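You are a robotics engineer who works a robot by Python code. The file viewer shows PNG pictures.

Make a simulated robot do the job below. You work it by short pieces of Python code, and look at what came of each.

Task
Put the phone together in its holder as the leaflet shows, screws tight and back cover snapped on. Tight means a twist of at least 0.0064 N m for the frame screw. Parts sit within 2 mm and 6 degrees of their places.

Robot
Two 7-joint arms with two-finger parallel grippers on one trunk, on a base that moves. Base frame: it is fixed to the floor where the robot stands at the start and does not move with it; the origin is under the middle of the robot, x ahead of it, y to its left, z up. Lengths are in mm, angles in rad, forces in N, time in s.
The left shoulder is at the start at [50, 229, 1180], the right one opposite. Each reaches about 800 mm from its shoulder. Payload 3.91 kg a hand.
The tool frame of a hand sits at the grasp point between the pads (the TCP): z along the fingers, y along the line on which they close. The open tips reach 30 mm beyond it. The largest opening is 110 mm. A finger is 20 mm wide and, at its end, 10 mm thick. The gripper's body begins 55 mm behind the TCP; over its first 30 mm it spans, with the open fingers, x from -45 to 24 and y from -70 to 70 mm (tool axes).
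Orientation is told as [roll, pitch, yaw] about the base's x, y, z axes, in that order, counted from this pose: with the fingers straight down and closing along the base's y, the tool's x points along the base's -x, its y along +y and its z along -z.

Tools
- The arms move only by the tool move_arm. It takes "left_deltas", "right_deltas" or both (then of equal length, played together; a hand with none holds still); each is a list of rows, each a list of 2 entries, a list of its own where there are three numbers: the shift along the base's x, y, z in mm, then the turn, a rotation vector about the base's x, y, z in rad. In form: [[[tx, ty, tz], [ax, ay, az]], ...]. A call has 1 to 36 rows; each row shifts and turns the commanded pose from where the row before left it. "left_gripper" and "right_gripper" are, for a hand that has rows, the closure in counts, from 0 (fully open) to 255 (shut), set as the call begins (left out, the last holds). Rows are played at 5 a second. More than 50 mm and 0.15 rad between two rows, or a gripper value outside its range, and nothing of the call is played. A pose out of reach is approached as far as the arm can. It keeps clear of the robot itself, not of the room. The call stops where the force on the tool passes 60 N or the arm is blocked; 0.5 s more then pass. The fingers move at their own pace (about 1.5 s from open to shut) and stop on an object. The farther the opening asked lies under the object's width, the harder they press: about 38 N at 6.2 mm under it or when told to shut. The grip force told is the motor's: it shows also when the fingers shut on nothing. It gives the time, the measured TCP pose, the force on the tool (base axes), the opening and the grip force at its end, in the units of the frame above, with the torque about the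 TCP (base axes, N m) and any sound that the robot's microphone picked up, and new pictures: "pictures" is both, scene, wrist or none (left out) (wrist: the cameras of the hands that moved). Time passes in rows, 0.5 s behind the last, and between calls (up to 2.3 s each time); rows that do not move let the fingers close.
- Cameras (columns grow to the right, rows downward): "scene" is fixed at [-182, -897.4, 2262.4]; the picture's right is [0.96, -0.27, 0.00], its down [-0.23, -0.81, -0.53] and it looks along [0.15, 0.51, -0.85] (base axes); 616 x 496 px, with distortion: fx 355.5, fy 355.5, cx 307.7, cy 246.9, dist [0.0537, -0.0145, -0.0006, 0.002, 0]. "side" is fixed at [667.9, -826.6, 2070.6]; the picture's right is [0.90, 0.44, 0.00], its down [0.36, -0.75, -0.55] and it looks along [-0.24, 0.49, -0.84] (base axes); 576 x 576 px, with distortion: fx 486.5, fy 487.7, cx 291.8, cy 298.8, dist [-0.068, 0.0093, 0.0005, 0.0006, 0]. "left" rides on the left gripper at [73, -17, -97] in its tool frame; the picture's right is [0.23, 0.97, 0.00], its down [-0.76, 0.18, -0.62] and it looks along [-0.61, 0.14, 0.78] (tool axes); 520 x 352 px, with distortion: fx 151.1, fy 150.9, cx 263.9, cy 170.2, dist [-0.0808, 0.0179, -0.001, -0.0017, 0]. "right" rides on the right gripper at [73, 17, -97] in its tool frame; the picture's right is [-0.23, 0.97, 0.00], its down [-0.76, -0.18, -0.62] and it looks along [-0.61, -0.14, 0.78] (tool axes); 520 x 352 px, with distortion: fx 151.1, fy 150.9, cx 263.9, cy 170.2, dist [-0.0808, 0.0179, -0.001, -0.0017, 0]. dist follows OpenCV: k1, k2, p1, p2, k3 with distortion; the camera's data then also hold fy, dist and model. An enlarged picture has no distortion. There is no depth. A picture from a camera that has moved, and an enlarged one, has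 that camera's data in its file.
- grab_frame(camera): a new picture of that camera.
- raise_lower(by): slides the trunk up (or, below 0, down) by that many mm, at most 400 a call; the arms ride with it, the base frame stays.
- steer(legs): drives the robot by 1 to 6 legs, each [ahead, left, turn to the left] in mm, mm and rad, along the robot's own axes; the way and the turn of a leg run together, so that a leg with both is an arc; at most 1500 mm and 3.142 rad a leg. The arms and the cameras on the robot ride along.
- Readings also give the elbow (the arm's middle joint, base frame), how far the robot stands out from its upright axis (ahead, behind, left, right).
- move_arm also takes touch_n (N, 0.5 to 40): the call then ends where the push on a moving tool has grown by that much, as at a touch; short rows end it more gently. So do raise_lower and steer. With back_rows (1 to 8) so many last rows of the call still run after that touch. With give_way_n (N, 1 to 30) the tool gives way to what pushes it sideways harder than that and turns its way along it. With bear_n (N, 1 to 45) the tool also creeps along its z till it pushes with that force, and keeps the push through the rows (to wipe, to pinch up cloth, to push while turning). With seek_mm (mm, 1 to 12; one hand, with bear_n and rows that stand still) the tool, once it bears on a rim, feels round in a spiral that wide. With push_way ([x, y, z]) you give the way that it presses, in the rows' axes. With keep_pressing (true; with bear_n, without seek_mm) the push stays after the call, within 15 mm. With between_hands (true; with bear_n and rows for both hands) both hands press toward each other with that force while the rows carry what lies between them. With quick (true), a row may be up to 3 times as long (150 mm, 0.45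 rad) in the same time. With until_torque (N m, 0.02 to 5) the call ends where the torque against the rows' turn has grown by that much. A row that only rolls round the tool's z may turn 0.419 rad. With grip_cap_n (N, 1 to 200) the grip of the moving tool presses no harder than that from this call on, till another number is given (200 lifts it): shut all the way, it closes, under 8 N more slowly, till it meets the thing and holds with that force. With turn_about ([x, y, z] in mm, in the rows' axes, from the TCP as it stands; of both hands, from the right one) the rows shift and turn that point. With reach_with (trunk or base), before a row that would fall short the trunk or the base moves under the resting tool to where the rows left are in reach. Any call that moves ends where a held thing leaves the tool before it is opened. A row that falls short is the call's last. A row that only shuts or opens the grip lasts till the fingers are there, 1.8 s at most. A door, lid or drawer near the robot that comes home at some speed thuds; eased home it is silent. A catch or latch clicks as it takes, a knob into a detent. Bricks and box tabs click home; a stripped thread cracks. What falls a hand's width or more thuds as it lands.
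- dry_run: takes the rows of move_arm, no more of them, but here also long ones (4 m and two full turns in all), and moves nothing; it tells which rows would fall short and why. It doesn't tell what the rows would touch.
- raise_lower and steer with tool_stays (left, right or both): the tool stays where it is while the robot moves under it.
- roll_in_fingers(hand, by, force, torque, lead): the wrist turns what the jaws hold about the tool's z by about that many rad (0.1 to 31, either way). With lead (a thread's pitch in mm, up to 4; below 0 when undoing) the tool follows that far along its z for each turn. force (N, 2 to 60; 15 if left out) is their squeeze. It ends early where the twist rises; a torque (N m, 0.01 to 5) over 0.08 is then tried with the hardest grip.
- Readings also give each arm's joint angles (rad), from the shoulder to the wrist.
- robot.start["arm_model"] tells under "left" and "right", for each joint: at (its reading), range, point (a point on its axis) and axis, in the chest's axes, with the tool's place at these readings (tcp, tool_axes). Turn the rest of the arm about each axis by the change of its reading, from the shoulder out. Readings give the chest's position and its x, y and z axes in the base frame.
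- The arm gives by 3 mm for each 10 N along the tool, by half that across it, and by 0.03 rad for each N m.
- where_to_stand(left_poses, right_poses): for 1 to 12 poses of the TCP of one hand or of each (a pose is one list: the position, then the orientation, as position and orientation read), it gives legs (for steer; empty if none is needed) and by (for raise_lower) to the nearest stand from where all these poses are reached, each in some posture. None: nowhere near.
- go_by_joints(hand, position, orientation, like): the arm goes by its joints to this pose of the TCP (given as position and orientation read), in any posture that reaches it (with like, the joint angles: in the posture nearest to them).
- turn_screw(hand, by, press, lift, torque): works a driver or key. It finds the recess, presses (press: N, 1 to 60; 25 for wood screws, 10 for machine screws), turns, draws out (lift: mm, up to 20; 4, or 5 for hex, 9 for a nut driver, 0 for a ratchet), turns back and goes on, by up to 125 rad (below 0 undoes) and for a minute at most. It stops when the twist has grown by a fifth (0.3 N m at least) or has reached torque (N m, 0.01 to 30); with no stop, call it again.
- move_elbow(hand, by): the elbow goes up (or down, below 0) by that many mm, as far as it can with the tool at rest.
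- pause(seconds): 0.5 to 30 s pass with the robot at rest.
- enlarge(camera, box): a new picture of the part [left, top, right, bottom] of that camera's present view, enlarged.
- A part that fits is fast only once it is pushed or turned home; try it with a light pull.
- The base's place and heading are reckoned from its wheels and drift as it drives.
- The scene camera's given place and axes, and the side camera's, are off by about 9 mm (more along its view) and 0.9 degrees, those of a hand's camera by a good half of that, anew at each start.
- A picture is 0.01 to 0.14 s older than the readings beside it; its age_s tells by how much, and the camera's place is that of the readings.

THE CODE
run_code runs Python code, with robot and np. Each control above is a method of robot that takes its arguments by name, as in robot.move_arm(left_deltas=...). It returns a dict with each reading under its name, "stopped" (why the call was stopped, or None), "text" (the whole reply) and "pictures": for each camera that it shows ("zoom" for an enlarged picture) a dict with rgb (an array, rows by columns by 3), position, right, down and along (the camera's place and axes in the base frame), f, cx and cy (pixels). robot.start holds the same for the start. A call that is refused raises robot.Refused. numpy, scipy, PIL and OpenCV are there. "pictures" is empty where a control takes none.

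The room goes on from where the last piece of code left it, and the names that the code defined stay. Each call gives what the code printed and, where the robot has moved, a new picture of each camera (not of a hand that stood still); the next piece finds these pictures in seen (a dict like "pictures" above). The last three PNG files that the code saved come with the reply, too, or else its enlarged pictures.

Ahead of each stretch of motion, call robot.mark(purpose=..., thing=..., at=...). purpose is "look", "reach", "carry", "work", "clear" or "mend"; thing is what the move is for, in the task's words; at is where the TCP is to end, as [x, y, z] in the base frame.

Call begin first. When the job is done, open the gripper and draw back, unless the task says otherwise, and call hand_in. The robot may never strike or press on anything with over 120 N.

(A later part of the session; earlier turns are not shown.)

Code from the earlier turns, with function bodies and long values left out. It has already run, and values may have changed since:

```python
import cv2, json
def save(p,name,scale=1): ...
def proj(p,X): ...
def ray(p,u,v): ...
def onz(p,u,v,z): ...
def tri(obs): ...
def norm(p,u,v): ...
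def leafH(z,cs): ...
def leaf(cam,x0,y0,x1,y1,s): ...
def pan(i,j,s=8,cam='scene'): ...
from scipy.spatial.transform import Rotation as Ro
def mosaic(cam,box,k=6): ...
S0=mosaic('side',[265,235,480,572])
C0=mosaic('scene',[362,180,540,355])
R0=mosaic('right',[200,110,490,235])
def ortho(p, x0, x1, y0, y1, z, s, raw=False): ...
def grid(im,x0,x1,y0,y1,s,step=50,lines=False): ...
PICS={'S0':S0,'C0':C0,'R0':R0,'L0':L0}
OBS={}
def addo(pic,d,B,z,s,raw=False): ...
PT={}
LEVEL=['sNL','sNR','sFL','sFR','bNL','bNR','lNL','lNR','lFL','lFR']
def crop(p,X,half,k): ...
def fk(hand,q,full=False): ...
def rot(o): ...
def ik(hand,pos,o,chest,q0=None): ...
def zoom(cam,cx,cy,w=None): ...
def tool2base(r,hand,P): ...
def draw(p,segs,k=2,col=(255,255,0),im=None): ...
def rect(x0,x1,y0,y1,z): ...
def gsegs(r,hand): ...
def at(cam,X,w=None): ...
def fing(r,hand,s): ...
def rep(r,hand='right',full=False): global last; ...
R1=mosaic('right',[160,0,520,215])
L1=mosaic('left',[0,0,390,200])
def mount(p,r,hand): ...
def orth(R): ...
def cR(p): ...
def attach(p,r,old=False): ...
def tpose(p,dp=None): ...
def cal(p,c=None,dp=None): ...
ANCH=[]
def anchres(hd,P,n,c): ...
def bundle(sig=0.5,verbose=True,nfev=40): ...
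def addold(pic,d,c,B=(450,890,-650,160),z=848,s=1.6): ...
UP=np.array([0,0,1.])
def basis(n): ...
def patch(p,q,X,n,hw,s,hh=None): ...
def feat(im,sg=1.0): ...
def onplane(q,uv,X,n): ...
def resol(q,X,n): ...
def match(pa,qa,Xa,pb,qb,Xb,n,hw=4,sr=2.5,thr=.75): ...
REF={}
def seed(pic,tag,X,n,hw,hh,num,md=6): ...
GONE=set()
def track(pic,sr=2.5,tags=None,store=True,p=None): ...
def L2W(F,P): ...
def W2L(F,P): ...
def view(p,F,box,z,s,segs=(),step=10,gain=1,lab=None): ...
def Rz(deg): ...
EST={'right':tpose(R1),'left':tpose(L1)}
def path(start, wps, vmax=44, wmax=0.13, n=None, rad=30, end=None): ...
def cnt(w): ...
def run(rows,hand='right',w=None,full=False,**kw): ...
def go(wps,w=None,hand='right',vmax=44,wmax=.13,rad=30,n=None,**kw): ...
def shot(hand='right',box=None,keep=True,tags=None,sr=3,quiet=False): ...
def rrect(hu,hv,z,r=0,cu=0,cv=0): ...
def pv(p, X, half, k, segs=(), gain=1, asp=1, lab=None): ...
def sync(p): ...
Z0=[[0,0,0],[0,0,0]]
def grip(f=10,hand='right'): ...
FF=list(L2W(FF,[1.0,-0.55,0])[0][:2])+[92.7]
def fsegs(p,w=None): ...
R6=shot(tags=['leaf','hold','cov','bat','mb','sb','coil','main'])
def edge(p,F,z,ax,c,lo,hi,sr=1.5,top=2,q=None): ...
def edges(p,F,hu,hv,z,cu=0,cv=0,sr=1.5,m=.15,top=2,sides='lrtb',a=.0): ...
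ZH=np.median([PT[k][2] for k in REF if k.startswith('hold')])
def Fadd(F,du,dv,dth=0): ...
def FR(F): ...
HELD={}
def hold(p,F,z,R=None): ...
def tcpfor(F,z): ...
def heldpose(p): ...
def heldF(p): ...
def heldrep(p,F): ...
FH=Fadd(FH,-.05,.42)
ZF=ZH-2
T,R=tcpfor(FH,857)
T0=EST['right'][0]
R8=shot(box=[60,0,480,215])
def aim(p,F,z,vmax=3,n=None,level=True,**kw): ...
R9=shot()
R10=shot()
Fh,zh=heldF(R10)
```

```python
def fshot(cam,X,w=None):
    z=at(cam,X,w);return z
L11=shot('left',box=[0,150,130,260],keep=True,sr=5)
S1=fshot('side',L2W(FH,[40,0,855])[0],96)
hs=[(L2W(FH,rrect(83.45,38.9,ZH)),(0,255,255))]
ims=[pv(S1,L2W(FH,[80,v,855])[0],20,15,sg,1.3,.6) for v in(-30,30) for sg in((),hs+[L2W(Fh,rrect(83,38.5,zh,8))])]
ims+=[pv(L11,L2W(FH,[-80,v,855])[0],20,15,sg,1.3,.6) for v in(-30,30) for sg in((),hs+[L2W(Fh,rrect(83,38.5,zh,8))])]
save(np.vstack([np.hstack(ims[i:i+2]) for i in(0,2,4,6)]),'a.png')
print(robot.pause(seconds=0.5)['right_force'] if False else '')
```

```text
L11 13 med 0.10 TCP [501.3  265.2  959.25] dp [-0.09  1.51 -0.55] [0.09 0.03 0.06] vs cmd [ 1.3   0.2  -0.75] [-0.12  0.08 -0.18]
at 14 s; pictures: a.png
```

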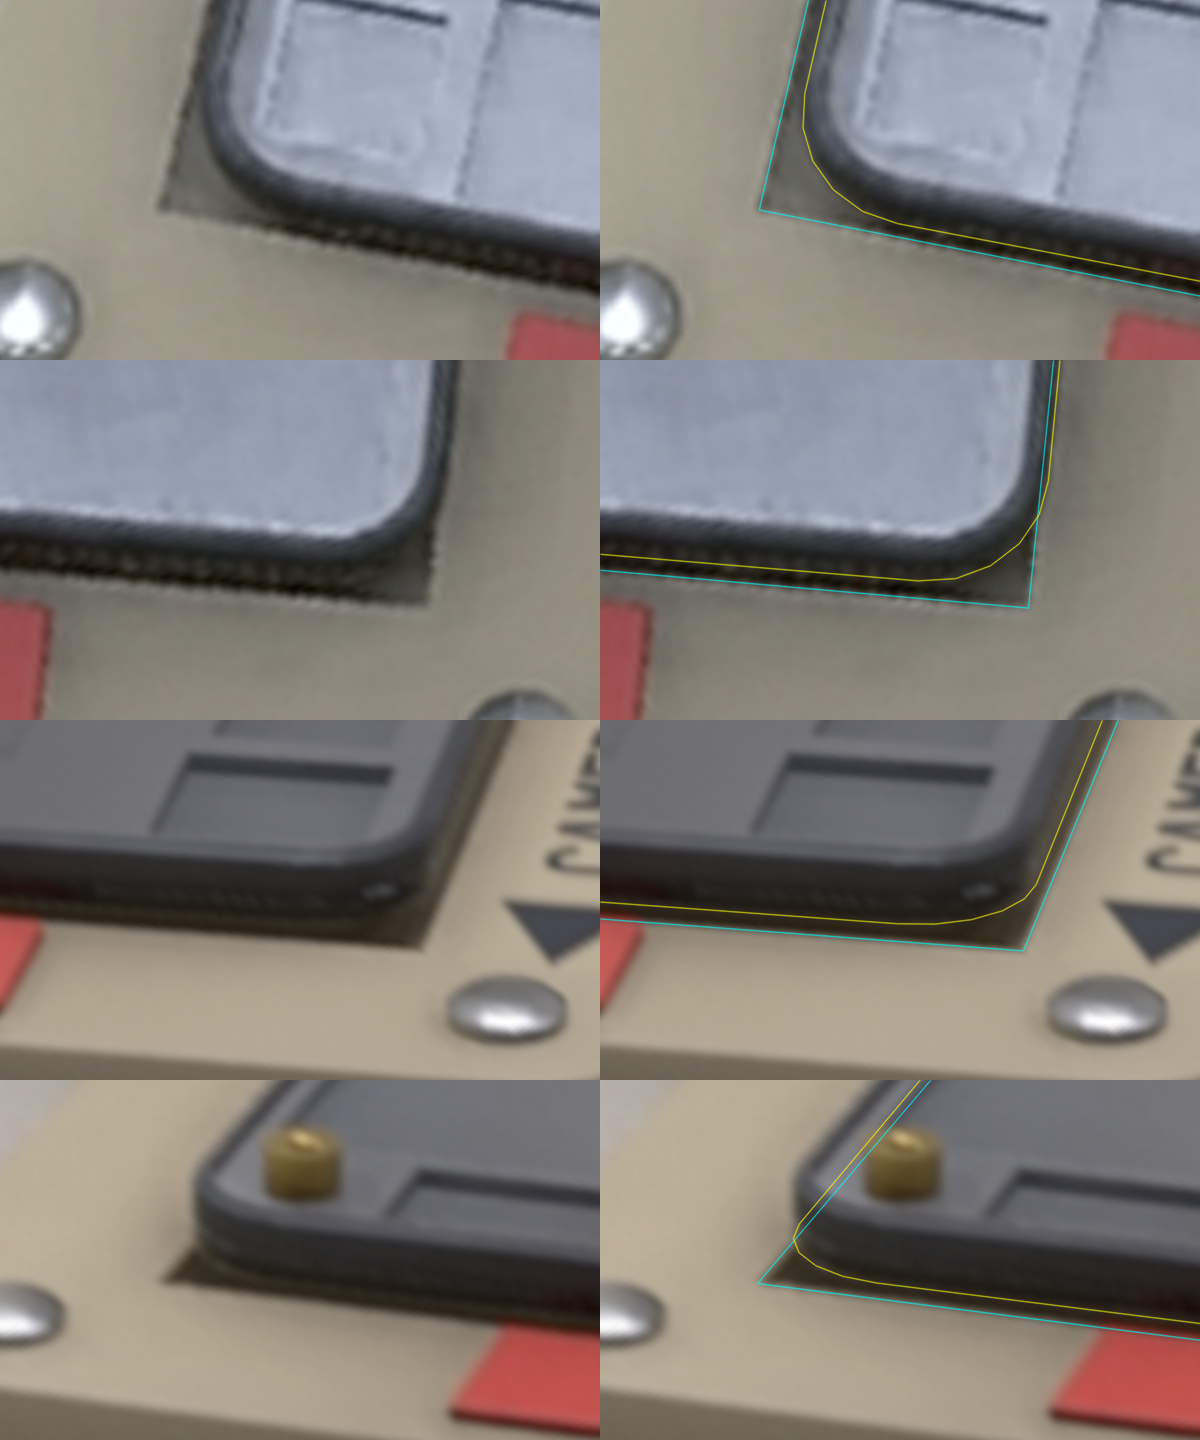

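```python
T,R=tpose(R10);fs=fsegs(R10)
sh=[(np.c_[a[:,:2],np.full(5,ZH)],(0,255,255)) for a,_ in fs]
ims=[pv(p,L2W(FH,[0,v,857])[0],18,16,sg,1.5,.6) for p,v in((L11,-43),(S1,-43),(S1,43)) for sg in((),fs+sh)]
save(np.vstack([np.hstack(ims[i:i+2]) for i in(0,2,4)]),'a.png')
```

```text
at 14 s; pictures: a.png
```

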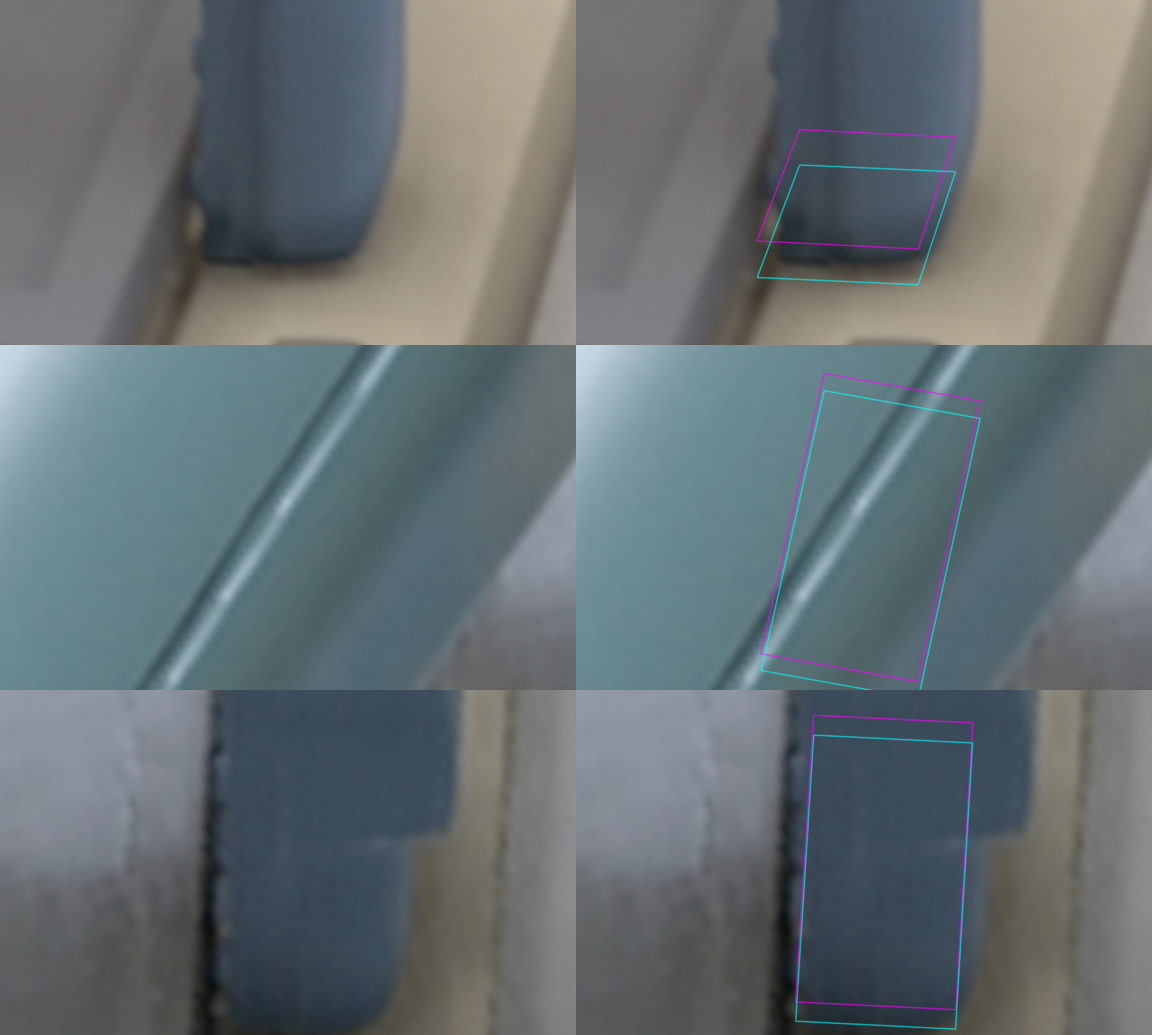

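```python
A0=list(ANCH)
def rebundle(verbose=False,p=None):
    global FH,ZH
    ks=[k for k in REF if k.split('_')[0] in('hold','leaf') and sum((k,pp) in OBS for pp in PICS)>2];old=np.array([PT[k] for k in ks]);hk=np.array([k.startswith('hold') for k in ks])
    if p is not None: X,R=heldpose(p)
    bundle(verbose=verbose);new=np.array([PT[k] for k in ks])
    a=old[:,:2]-old[:,:2].mean(0);b=new[:,:2]-new[:,:2].mean(0);th=np.arctan2((a[:,0]*b[:,1]-a[:,1]*b[:,0]).sum(),(a*b).sum())
    Rr=Ro.from_rotvec([0,0,th]).as_matrix();t=np.median(new[hk]-old[hk]@Rr.T,0)
    C=Rr@np.array([FH[0],FH[1],ZH])+t;print('shift at holder',C-[FH[0],FH[1],ZH],np.degrees(th));FH=[C[0],C[1],FH[2]+np.degrees(th)];ZH=C[2]
    if p is not None:
        T,Rt=tpose(p);HELD['t']=Rt.T@(Rr@X+t-T);HELD['R']=Rt.T@Rr@R
for k in list(OBS):
    if k[1] in('L3','R5'): del OBS[k]
ANCH[:]=[(hd,P+[0,np.sign(P[1])*1.25,0],n,s) for hd,P,n,s in A0]
rebundle(True,R10)
print('tip-holder',tpose(R10)[0][2]-30-ZH,FH,ZH);heldrep(R10,FH)
fs=fsegs(R10)
ims=[pv(p,L2W(FH,[0,v,855])[0],18,16,sg,1.5,.6) for p,v in((L11,-43),(S1,43)) for sg in(fs,)]
save(np.hstack(ims),'a.png')
```

```text
scene [ 0.11 10.95 11.01] [ 0.11  0.87 -1.2 ] sd [1.93 1.79 1.76]
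side [ 2.49 -2.51  5.79] [-0.54 -0.18  0.2 ] sd [1.32 1.   1.37]
left [ 3.39 -3.66  0.62] [-0.02  0.01 -0.27] sd [0.34 0.3  0.44]
right [10.55  0.8  -0.08] [0.5  0.22 0.62] sd [0.27 0.23 0.4 ]
  S0 216 med 0.09
  C0 182 med 0.13
  R0 70 med 0.20 [ 0.76  0.91 -0.11] [-0.03  0.01 -0.06]
  L0 52 med 0.24 [0.18 2.32 0.38] [-0.01  0.   -0.02]
  R1 140 med 0.14 [0.06 0.19 0.1 ] [-0.    0.04  0.  ]
  L1 132 med 0.15 [ 0.65  0.28 -0.48] [ 0.   -0.06 -0.01]
  R2 19 med 0.07 [-0.56  0.39  0.01] [ 0.05 -0.01  0.01]
  R4 15 med 0.06 [ 0.01 -0.27  0.1 ] [0.03 0.01 0.  ]
  R6 16 med 0.06 [ 0.2  -0.05  0.11] [-0.01 -0.02  0.  ]
  R7 16 med 0.04 [ 0.12 -0.04  0.12] [-0.   -0.01 -0.  ]
  R8 25 med 0.07 [ 0.39 -0.55 -0.11] [ 0.06  0.02 -0.07]
  R9 28 med 0.06 [-0.27 -0.46  0.2 ] [-0.05 -0.    0.01]
  R10 26 med 0.04 [-0.4   0.05 -0.03] [-0.03 -0.04  0.02]
  L11 13 med 0.14 [-0.21  0.41 -0.19] [0.04 0.04 0.02]
anch [-1.6 -0.1 -0.7 -0.   0.8  0.9  0.5 -5.5 -1.7 -1.3 -1.9  1.3  1.2 -1.   0.3  0.2]
shift at holder [-1.47  0.41  2.79] 0.017309863816918927
tip-holder -0.24900295422401086 [np.float64(559.7122116484107), np.float64(-230.61506379192585), np.float64(2.714774444241352)] 856.3556967218292
held part in target frame [ -0.19   0.53 857.45] turn about u,v,z [-0.03  0.1   0.28]
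at 14 s; pictures: a.png
```

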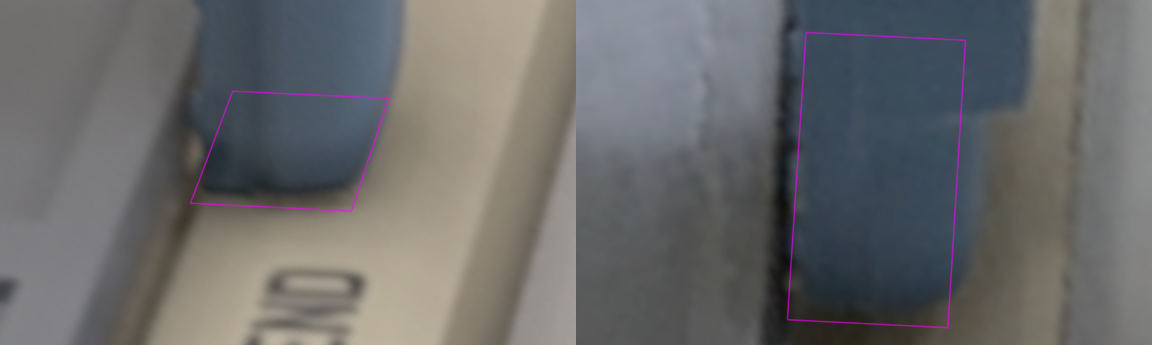

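```python
ZF=ZH-2;sync(R10)
run([[[-0.2,-0.1,1.0],[0,0,np.radians(-.38)]]])
R12=shot();heldrep(R12,FH)
Fh,zh=heldF(R12)
save(view(R12,FH,(-100,-40,-50,50),ZH,4,[(L2W(FH,rrect(83.45,38.9,ZH)),(0,255,255)),L2W(Fh,rrect(83,38.5,zh+4.6,8))]),'a.png');print(R12['q'])
```

```text
t 14.5 pos [559.0, -232.1, 885.9] ori [0.001, -0.001, -1.526] F [0.2, -0.4, 0.2] M [-0.02, 0.04, 0.0] w 76.8 g 10.8 stop None
    ["right joints allow a turn about the tool's z of: [3.491, -2.618]"]
R12 27 med 0.08 TCP [ 559.3  -232.01  886.05] dp [-0.43 -0.19 -0.01] [ 0.05 -0.03  0.02] vs cmd [-0.6   0.01 -1.06] [-0.09  0.07 -0.03]
held part in target frame [ -0.09  -0.31 857.39] turn about u,v,z [-0.1   0.01 -0.12]
[1.042, 0.892, -1.36, 2.201, -1.958, 1.593, -0.337]
at 14 s; pictures: scene, side, a.png
```

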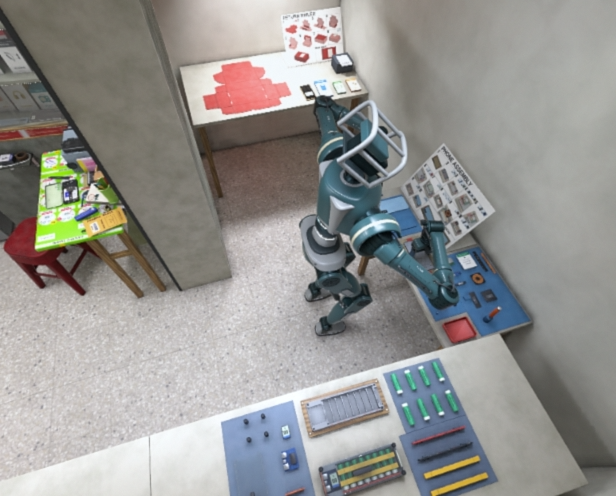

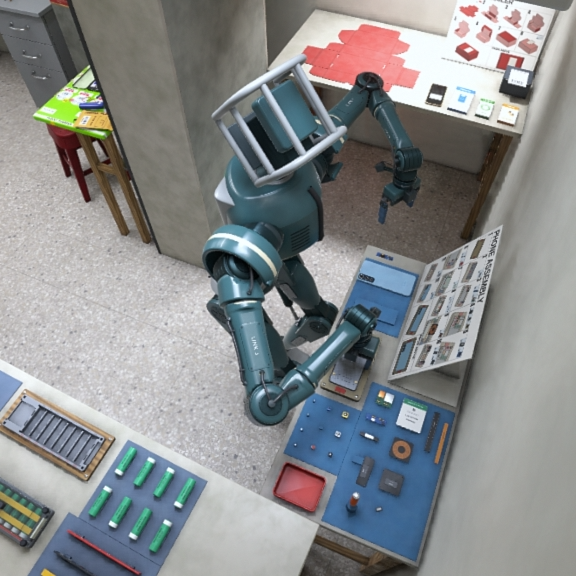

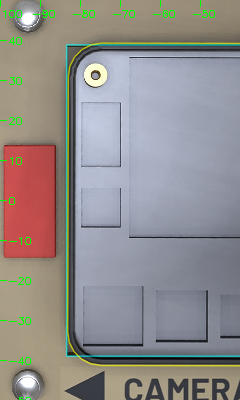

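```python
sync(R12)
robot.mark(purpose='clear',thing='phone frame',at=EST['right'][0].tolist())
run([Z0],w=82)
R13=shot();L14=shot('left',box=[0,150,130,260],keep=False);S1=fshot('side',L2W(FH,[40,0,855])[0],96)
sg=[L2W(FH,rrect(83,38.5,ZF+4.6,8))]
save(view(R13,FH,(-90,90,-45,45),ZF+4,7,sg),'a.png')
save(np.vstack([np.hstack([pv(p,L2W(FH,[u,v,ZH])[0],20,15,sg,1.3,.5) for v in(-30,30)]) for p,u in((S1,80),(L14,-80))]),'b.png')
```

```text
t 14.8 pos [558.7, -232.0, 885.9] ori [0.001, -0.001, -1.526] F [1.0, 0.1, -0.1] M [-0.01, -0.01, 0.0] w 82.0 g 0.0 stop None
    ['left_mean force: [-0.16, 0.06, -0.34]', 'right_mean force: [0.55, -0.09, 0.19]', "right joints allow a turn about the tool's z of: [3.491, -2.618]"]
R13 27 med 0.06 TCP [ 559.03 -231.88  886.02] dp [-0.44 -0.15  0.  ] [ 0.04  0.   -0.02] vs cmd [-0.27  0.13 -0.03] [-0.02  0.06 -0.03]
L14 13 med 0.11 TCP [501.   264.15 959.8 ] dp [-0.24  0.56 -0.21] [0.03 0.03 0.02] vs cmd [ 1.   -0.85 -0.2 ] [-0.18  0.07 -0.22]
at 15 s; pictures: scene, right, side, a.png, b.png
```

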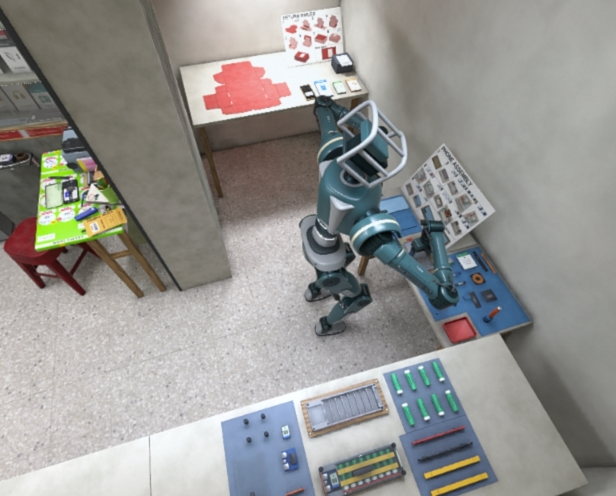

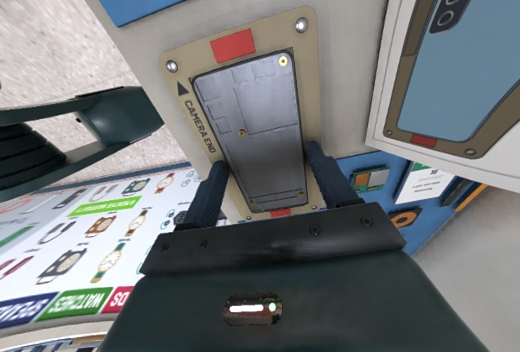

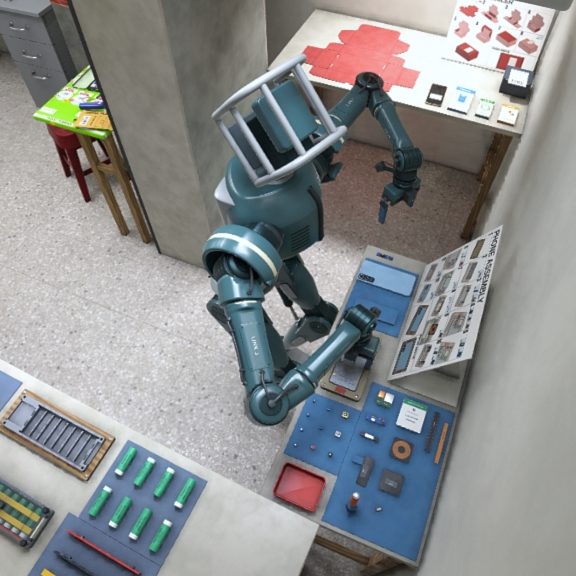

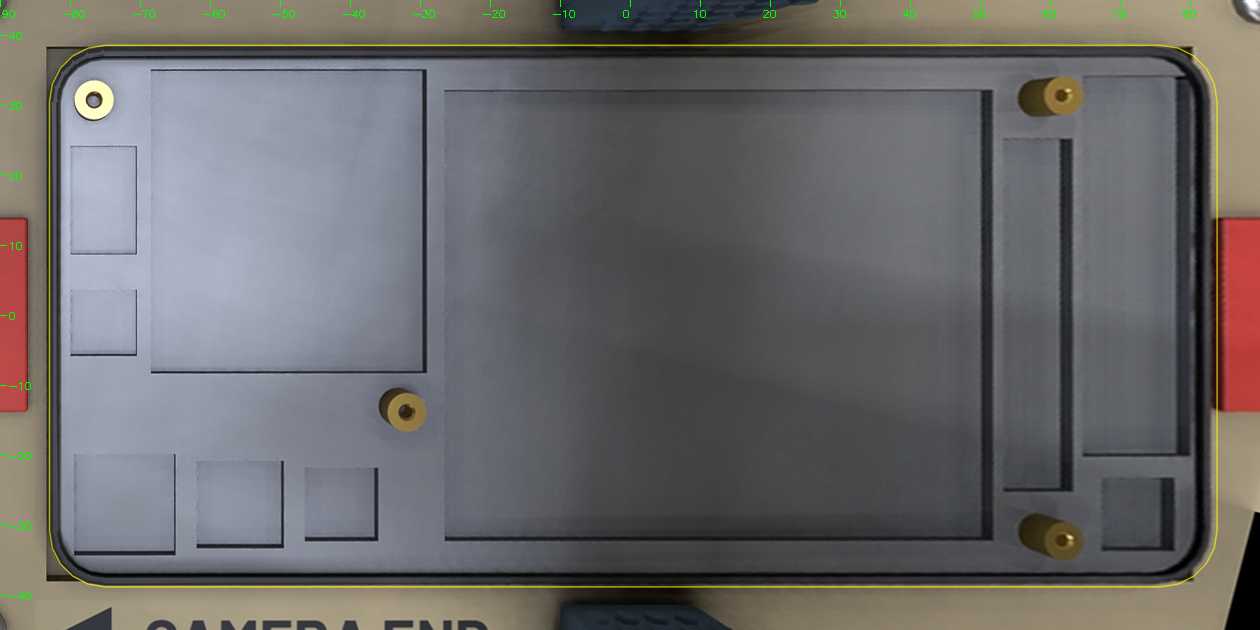

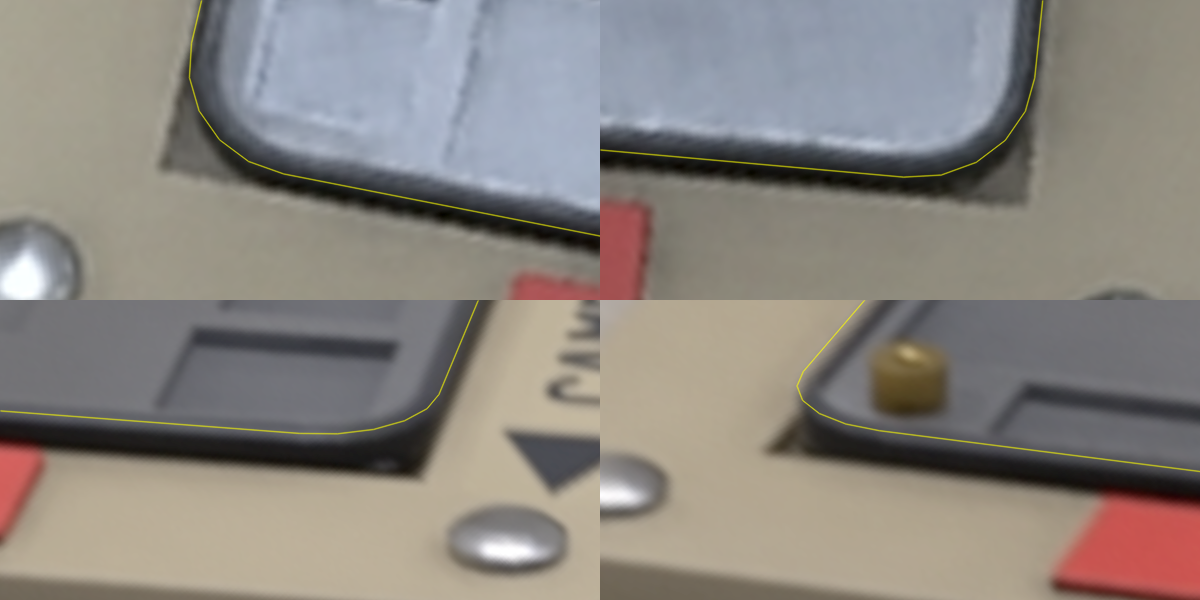

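```python
zd=ZF+3.5
PK=dict(mb=(-68.5,-29,-8.2,35),bat=(-26.4,52.3,-32.2,32.2),spk=(53.8,63.7,-25.2,25.3),sb=(65.3,80.5,-20.2,34.2),mot=(68,78.4,-33.6,-23.2),ear=(-80,-70.4,8.7,24.2),fc=(-80,-70.4,-5.8,3.7),gold=(-79.5,-64.9,-34.2,-19.8),silv=(-62,-49.3,-33.2,-20.8),blk=(-46.4,-35.8,-32.2,-21.8))
def pk(k): a=PK[k];return dict(hu=(a[1]-a[0])/2,hv=(a[3]-a[2])/2,cu=(a[0]+a[1])/2,cv=(a[2]+a[3])/2)
for k in('bat','mot','gold','mb'):
    print(k);edges(R13,FH,z=zd,**pk(k),sr=2.2,m=.3)
print('side');edges(S1,FH,z=zd,**pk('bat'),sr=1.5,m=.3,sides='r');edges(S1,FH,z=zd,**pk('mot'),sr=1.5,m=.3,sides='l');edges(S1,FH,z=zd,**pk('spk'),sr=1.5,m=.3,sides='l')
print('left');edges(L14,FH,z=zd,**pk('gold'),sr=3.5,m=.3,sides='r')
print(W2L(FH,cal(R13)['position']),W2L(FH,cal(S1)['position']),W2L(FH,cal(L14)['position']))
save(np.vstack([view(S1,FH,(30,90,-45,45),zd,6),view(L14,FH,(-90,-30,-45,45),zd,6)]),'a.png')
```

```text
bat
   l -26.40 [(-28.52, -15), (-26.36, -53)] | [(-28.52, -57), (-26.36, -67)]
   r 52.30 [(50.66, -198), (52.34, 222)] | [(50.62, -277), (52.26, 285)]
   t 32.20 [(32.0, -107), (32.32, 205)] | [(32.04, -162), (32.36, 267)]
   b -32.20 [(-32.4, -266), (-31.8, 180)] | [(-32.4, -244), (-31.8, 122)]
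mot
   l 68.00 [(67.92, -36)] | [(67.88, -63), (68.56, 13)]
   r 78.40 [(76.36, -155), (78.36, 160)] | [(76.4, -152), (78.36, 203)]
   t -23.20 [(-23.32, 82)] | [(-23.32, 145)]
   b -33.60 [(-33.84, -263), (-33.24, 205)] | [(-33.8, -285), (-33.28, 157)]
gold
   l -79.50 [(-81.34, 390), (-79.5, -183)] | [(-81.38, 435), (-79.5, -169)]
   r -64.90 [(-65.14, -639), (-64.9, 752)] | [(-65.14, -676), (-64.9, 749)]
   t -19.80 [(-20.92, -19), (-19.92, 58)] | [(-20.92, -20), (-19.92, 64)]
   b -34.20 [(-34.48, -694), (-33.84, 654)] | [(-34.48, -691), (-33.84, 661)]
mb
   l -68.50 [(-70.66, -440), (-70.42, 532)] | [(-70.66, -488), (-70.42, 562)]
   r -29.00 [(-29.52, -503), (-28.88, 528)] | [(-29.52, -545), (-28.88, 576)]
   t 35.00 [(35.0, -719), (35.28, 807)] | [(35.0, -599), (35.28, 679)]
   b -8.20 [(-8.36, -838), (-8.08, 691)] | [(-8.36, -678), (-8.04, 550)]
side
   r 52.30 [(53.32, -209)] | [(53.28, -206)]
   l 68.00 [(67.38, -344), (68.14, 302)] | [(67.38, -349), (68.18, 323)]
   l 53.80 [(53.3, -211), (54.1, 205)] | [(53.3, -203), (54.1, 197)]
left
   r -64.90 [(-67.52, -54), (-64.2, 69)] | [(-67.52, -53), (-64.24, 63)]
[[-82.27  17.15 983.12]] [[ 594.61   80.06 2067.14]] [[-518.83 -111.22 1056.22]]
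at 15 s; pictures: a.png
```

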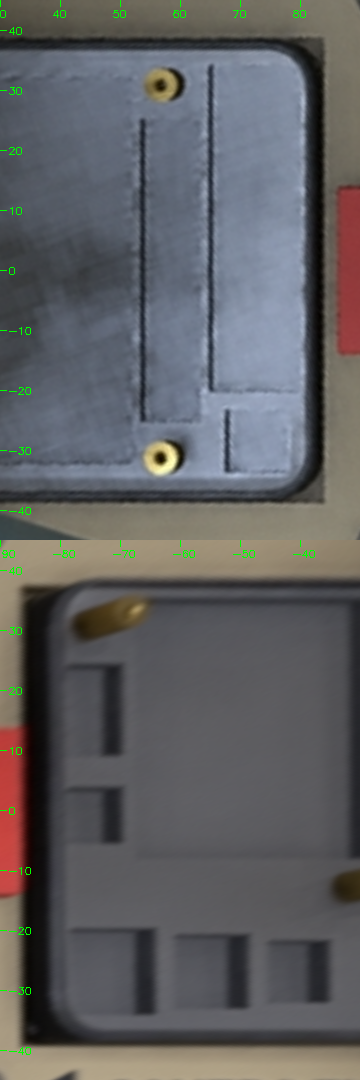

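```python
ZD=ZF+3.8
def etop(p,F,z,ax,c,lo,hi,side,sr=.8):
    e=edge(p,F,z,ax,c,lo,hi,sr,3);m=max(abs(a[1]) for a in e);e=[a for a in e if abs(a[1])>.55*m]
    return (max if side>0 else min)(a[0] for a in e)
for k,a in list(PK.items()):
    du=(a[1]-a[0])*.15;dv=(a[3]-a[2])*.15
    PK[k]=(etop(R13,FH,ZD,'u',a[0],a[2]+dv,a[3]-dv,-1),etop(R13,FH,ZD,'u',a[1]-.2,a[2]+dv,a[3]-dv,1),etop(R13,FH,ZD,'v',a[2],a[0]+du,a[1]-du,-1),etop(R13,FH,ZD,'v',a[3],a[0]+du,a[1]-du,1))
    d=pk(k);print(k,PK[k],'size %.2f %.2f centre %.2f %.2f'%(2*d['hu'],2*d['hv'],d['cu'],d['cv']))
def circ(F,u,v,z,r):
    t=np.linspace(0,2*np.pi,33);return L2W(F,np.c_[u+r*np.cos(t),v+r*np.sin(t),np.full(33,z)])
BO=[(-76.6,30.8),(-33.1,-13.0),(58.4,31.1),(58.4,-30.8)];zb=ZD+3.4
ims=[[view(p,FH,(u-6,u+6,v-6,v+6),zb,22,[circ(FH,u,v,zb,2.75),circ(FH,u,v,zb,1.0)],step=2) for u,v in BO] for p in(R13,S1,L14)]
save(np.vstack([np.hstack([a[:260,:260] for a in r_]) for r_ in ims]),'a.png')
```

```text
mb (-68.5, -29.0, -8.32, 35.24) size 39.50 43.56 centre -48.75 13.46
bat (-26.48, 51.98, -32.28, 32.32) size 78.46 64.60 centre 12.75 0.02
spk (53.44, 63.38, -25.24, 25.38) size 9.94 50.62 centre 58.41 0.07
sb (64.78, 80.9, -20.2, 34.4) size 16.12 54.60 centre 72.84 7.10
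mot (67.56, 78.0, -33.68, -23.24) size 10.44 10.44 centre 72.78 -28.46
ear (-80.04, -70.48, 8.66, 24.28) size 9.56 15.62 centre -75.26 16.47
fc (-80.04, -70.44, -5.8, 3.7) size 9.60 9.50 centre -75.24 -1.05
gold (-79.5, -64.94, -34.36, -19.84) size 14.56 14.52 centre -72.22 -27.10
silv (-61.96, -49.46, -33.32, -20.84) size 12.50 12.48 centre -55.71 -27.08
blk (-46.48, -35.96, -32.32, -21.8) size 10.52 10.52 centre -41.22 -27.06
at 15 s; pictures: a.png
```

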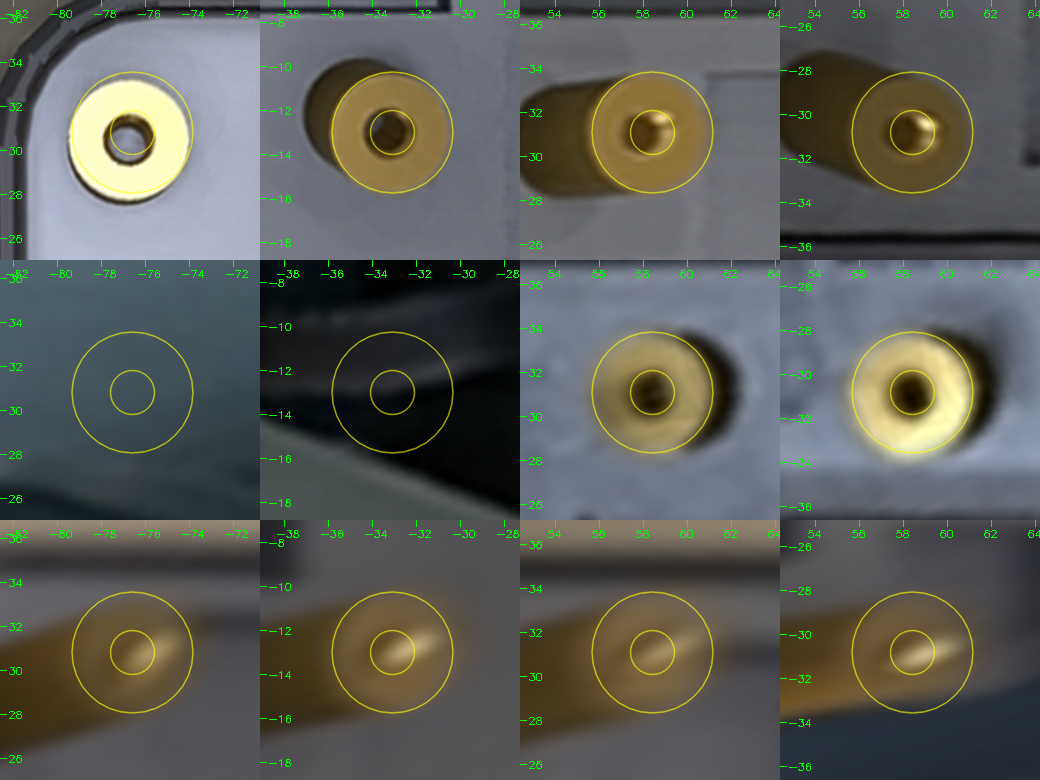

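```python
BO=[(-76.75,30.5),(-33.25,-13.0),(58.3,31.05),(58.35,-31.0)];ZB=ZD+3.4
for t in ['bat','main','mb','sb','fpc','dfpc','coil','cov']:
    print(t,np.array([PT[k][2] for k in REF if k.startswith(t+'_') and sum((k,pp) in OBS for pp in PICS)>2]).round(1))
print([PT[k][2].round(1) for k in LEVEL])
def multi(ps,F,box,z,s,segs=(),gain=1,step=10): return np.hstack([view(p,F,box,z,s,segs,step,gain) for p in ps])
Fmb=[679,-295.5,2.7];Fsb=[677,-358,2.7]
save(np.vstack([multi((S0,L1,R13),Fmb,(-24,24,-28,28),851.6,9,gain=1.3,step=5),multi((S0,L1,R1,R13,R0,C0),Fsb,(-12,12,-32,32),851.6,9,gain=1.3,step=5)]),'a.png')
save(np.hstack([pv(R13,[679,-295.5,851],32,10,gain=1.3,asp=.8),pv(R0,[679,-295.5,851],32,10,gain=1.3,asp=.8)]),'b.png')
```

```text
bat [854.6 854.6 854.6 854.5 854.5 854.6 854.5 854.5 854.6 854.6 854.8 854.6 854.6]
main [852.3 852.2 852.6 852.2]
mb [853.6 853.3 851.8 851.5 851.8 853.8]
sb [853.4 851.3 851.4]
fpc []
dfpc []
coil [851.1 851.2 851.  851.3 851.1]
cov [853.8 853.6 853.7 853.7 853.6]
[np.float64(841.5), np.float64(842.0), np.float64(842.7), np.float64(842.5), np.float64(843.2), np.float64(842.2), np.float64(842.1), np.float64(841.0), np.float64(842.9), np.float64(842.3)]
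at 15 s; pictures: a.png, b.png
```

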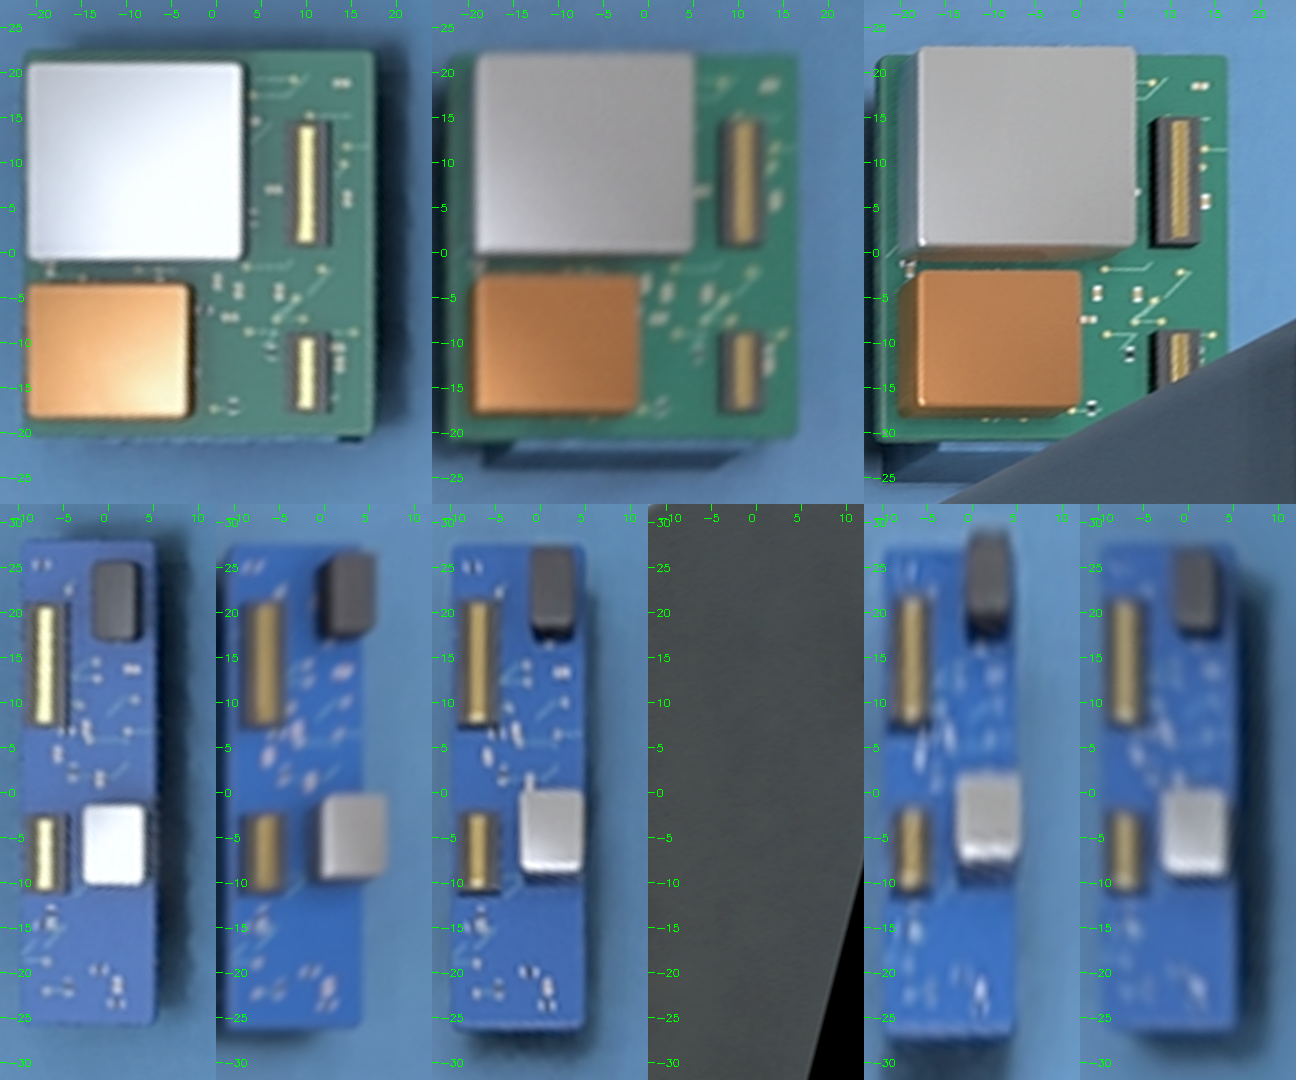

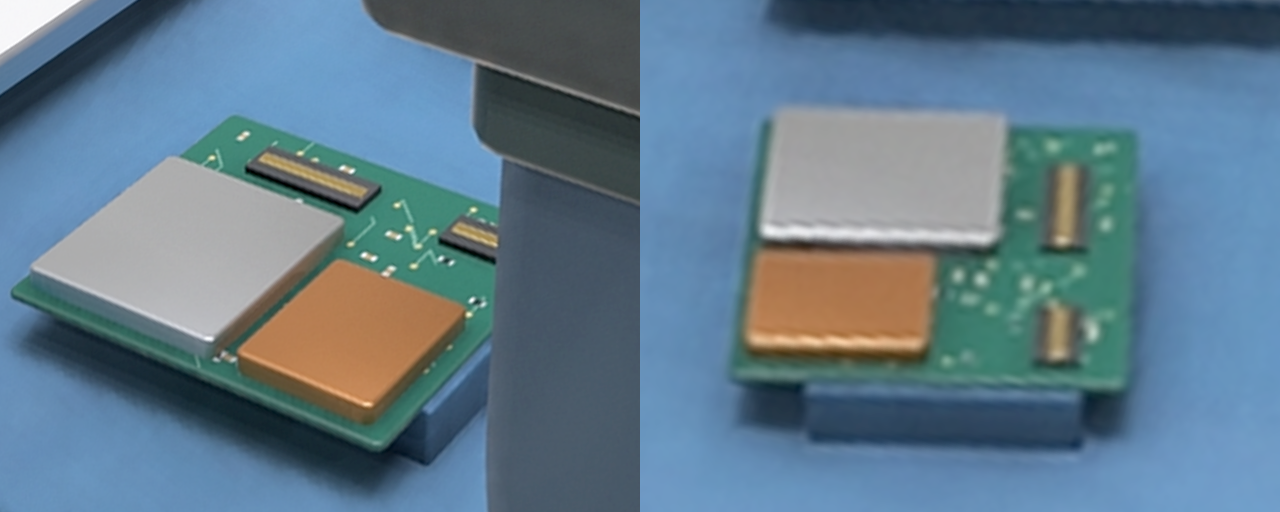

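```python
GONE.add('fr');ZP=850.4
def travel(T,R,w=None,up=22,zt=None,vmax=44,mid=(),down=14,**kw):
    T0=EST['right'][0];T=np.array(T,float);zt=zt or max(T0[2]+up,T[2]+down)
    return go([([T0[0],T0[1],zt],None)]+list(mid)+[([T[0],T[1],zt],R),(T,None)],w=w,vmax=vmax,rad=14,**kw)
def zfit(pa,pb,F,box,z0,dz=1.5,s=8):
    zs=np.arange(z0-dz,z0+dz+.01,.1);c=[]
    for z in zs:
        a,b=[feat(view(p,F,box,z,s,step=1e6+.5),2) for p in(pa,pb)];c.append(np.corrcoef(a.ravel(),b.ravel())[0,1])
    i=int(np.argmax(c));return round(zs[i],2),round(c[i],2)
def view(p,F,box,z,s,segs=(),step=10,gain=1,lab=None,_v=view):
    if step<1e5: return _v(p,F,box,z,s,segs,step,gain,lab)
    u0,u1,v0,v1=box;W=int((u1-u0)*s);H=int((v1-v0)*s);U,V=np.meshgrid(u0+np.arange(W)/s,v1-np.arange(H)/s)
    uv=proj(cal(p),L2W(F,np.stack([U.ravel(),V.ravel(),np.full(U.size,z)],1))).reshape(H,W,2).astype(np.float32)
    return cv2.remap(p['rgb'],uv[...,0],uv[...,1],cv2.INTER_CUBIC)
Fsb=Fadd([677,-358,2.7],-2.4,1.0);Fmb=Fadd([679,-295.5,2.7],-2.3,.85)
sync(R13)
robot.mark(purpose='reach',thing='sub board',at=[Fsb[0],Fsb[1],ZP+30])
travel([Fsb[0],Fsb[1],ZP+30+12],Rz(-87.3))
p=shot();Pa=p
print([zfit(S0,p,Fsb,b,851.4) for b in((-6,6,-26,-14),(-2,7,1,14))],[zfit(S0,p,Fmb,b,851.4) for b in((6,18,-9,-1),(1,9,-20,-5))])
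edges(p,Fsb,7.5,27,851.4,a=.2)
save(np.hstack([view(p,Fsb,(-20,20,-45,45),851.4,9,fsegs(p),5,1.3),view(p,Fmb,(-25,25,-45,45),851.4,9,(),5,1.3)]),'a.png')
```

```text
t 16.6 pos [676.9, -356.0, 894.3] ori [0.001, -0.001, -1.526] F [0.4, -0.2, 0.4] M [0.01, -0.02, -0.01] w 82.0 g 0.0 stop None
    ["right joints allow a turn about the tool's z of: [4.189, -2.094]"]
R15 28 med 0.46 TCP [ 676.7  -356.1   894.63] dp [-0.36 -0.05  0.19] [ 0.04 -0.19  0.02] vs cmd [-1.18 -0.55  2.23] [-0.02 -0.25 -0.08]
[(np.float64(851.0), np.float64(0.89)), (np.float64(851.1), np.float64(0.88))] [(np.float64(851.3), np.float64(0.92)), (np.float64(851.3), np.float64(0.9))]
   l -7.50 [(-7.88, 188), (-7.44, -122)] | [(-7.8, 219), (-7.4, -182)]
   r 7.50 [(6.68, 31), (7.04, -34)] | [(7.04, -59), (7.84, 43)]
   t 27.00 [(27.1, -184), (27.54, 89)] | [(26.82, 103), (27.18, -118)]
   b -27.00 [(-27.98, -29), (-26.66, 62)] | [(-26.7, 53), (-26.38, -58)]
at 17 s; pictures: scene, right, side, a.png
```

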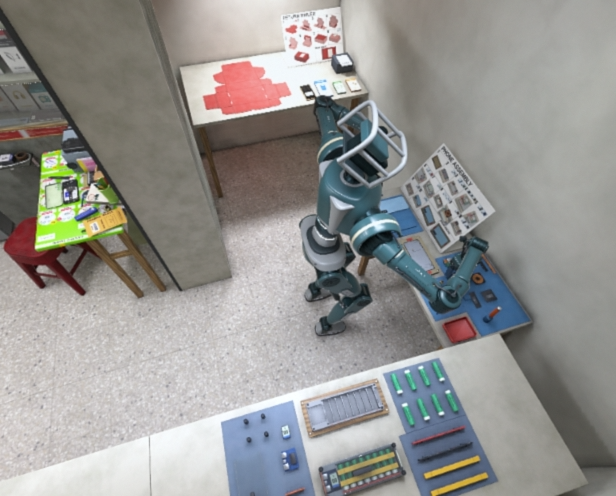

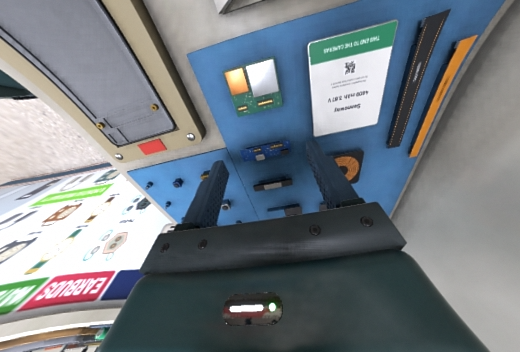

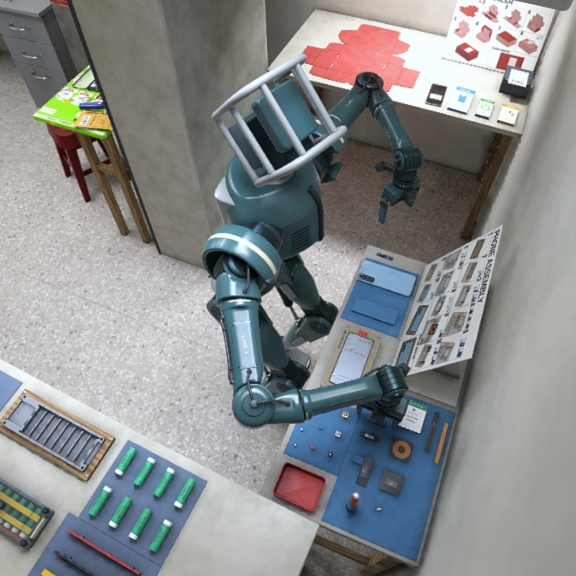

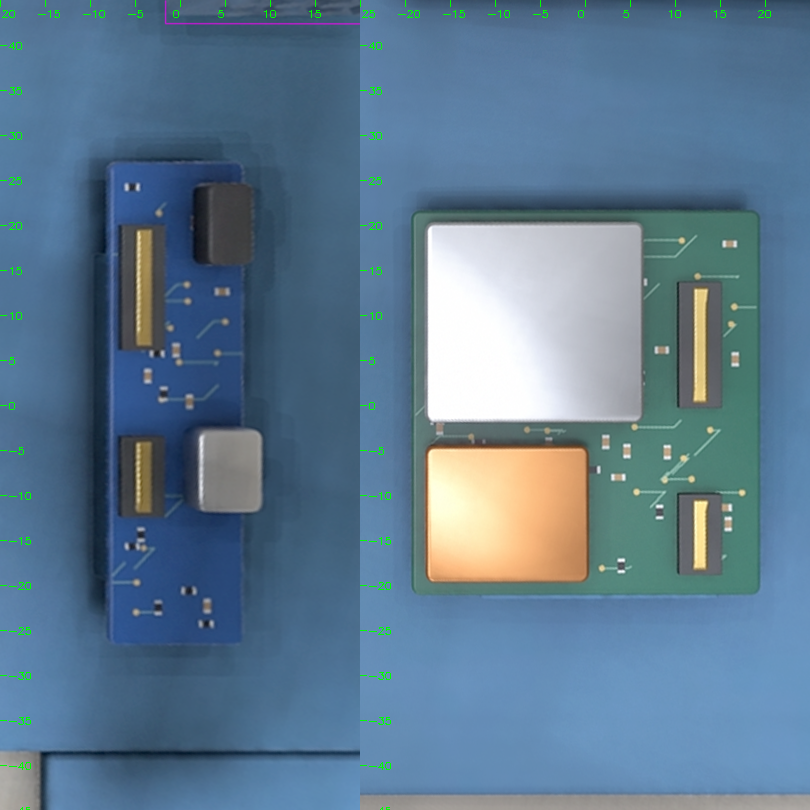

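```python
def reb(p=None,verbose=False):
    global ZF,ZD,ZB
    rebundle(verbose,p);ZF=ZH-2;ZD=ZF+3.8;ZB=ZD+3.4
seed(p['name'],'mb',L2W(Fmb,[10,0,851.3])[0],UP,10,20,12,3);seed(p['name'],'sb',L2W(Fsb,[-1,-18,851.2])[0],UP,6,8,4,3);seed(p['name'],'bat',[762,-290,854.5],UP,22,28,14,5)
for n_ in('S0','R1','L1','C0','R13','R10','R0'): track(n_,2,tags=['mb','sb','bat'])
reb(verbose=True)
print([zfit(S0,p,Fsb,b,851.4) for b in((-6,6,-26,-14),(-2,7,1,14))],[zfit(S0,p,Fmb,b,851.4) for b in((6,18,-9,-1),(1,9,-20,-5))],tpose(p)[0],ZH)
save(pv(p,L2W(Fsb,[-7,0,851])[0],32,18,gain=1.4,asp=.4),'a.png')
```

```text
scene [ 1.23 10.05 10.37] [ 0.09  0.83 -1.17] sd [1.8  1.68 1.63]
side [ 3.41 -2.08  5.49] [-0.53 -0.21  0.22] sd [1.2  0.89 1.26]
left [ 3.24 -3.66  0.62] [ 0.01  0.02 -0.27] sd [0.33 0.29 0.43]
right [10.35  0.71 -0.05] [0.56 0.22 0.61] sd [0.24 0.21 0.39]
  S0 234 med 0.10
  C0 195 med 0.15
  R0 74 med 0.21 [0.9  0.9  0.05] [-0.04  0.   -0.06]
  L0 52 med 0.22 [0.32 2.3  0.44] [-0.01  0.   -0.02]
  R1 156 med 0.14 [0.21 0.2  0.16] [-0.02  0.02  0.  ]
  L1 150 med 0.15 [ 0.83  0.27 -0.53] [ 0.01 -0.06 -0.01]
  R2 19 med 0.08 [-0.56  0.4  -0.01] [ 0.06 -0.01  0.01]
  R4 15 med 0.07 [-0.01 -0.26  0.07] [0.03 0.01 0.  ]
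  R6 16 med 0.06 [ 0.17 -0.03  0.08] [-0.   -0.01  0.01]
  R7 16 med 0.05 [ 0.1  -0.02  0.1 ] [-0.   -0.01  0.  ]
  R8 25 med 0.05 [ 0.53 -0.5  -0.18] [ 0.04  0.04 -0.07]
  R9 28 med 0.09 [-0.13 -0.4   0.14] [-0.07  0.02  0.  ]
  R10 35 med 0.04 [-0.27  0.1  -0.1 ] [-0.05 -0.02  0.02]
  L11 13 med 0.14 [-0.19  0.39 -0.16] [0.04 0.03 0.02]
  R12 27 med 0.05 [-0.29 -0.13 -0.07] [ 0.03 -0.01  0.02]
  R13 36 med 0.04 [-0.3  -0.09 -0.07] [ 0.02  0.02 -0.02]
  R15 56 med 0.09 [-0.13  0.01  0.18] [ 0.04 -0.08 -0.  ]
anch [-1.7 -0.2 -0.8  0.   1.3  0.6  1.1 -5.6 -1.8 -1.7 -2.   1.1  1.4 -1.2  0.5  0.2]
shift at holder [ 0.09 -0.04 -0.11] 0.0005521035201681473
[(np.float64(850.9), np.float64(0.89)), (np.float64(850.9), np.float64(0.86))] [(np.float64(851.1), np.float64(0.92)), (np.float64(851.1), np.float64(0.91))] [ 676.93 -356.04  894.61] 856.2454646662407
at 17 s; pictures: a.png
```

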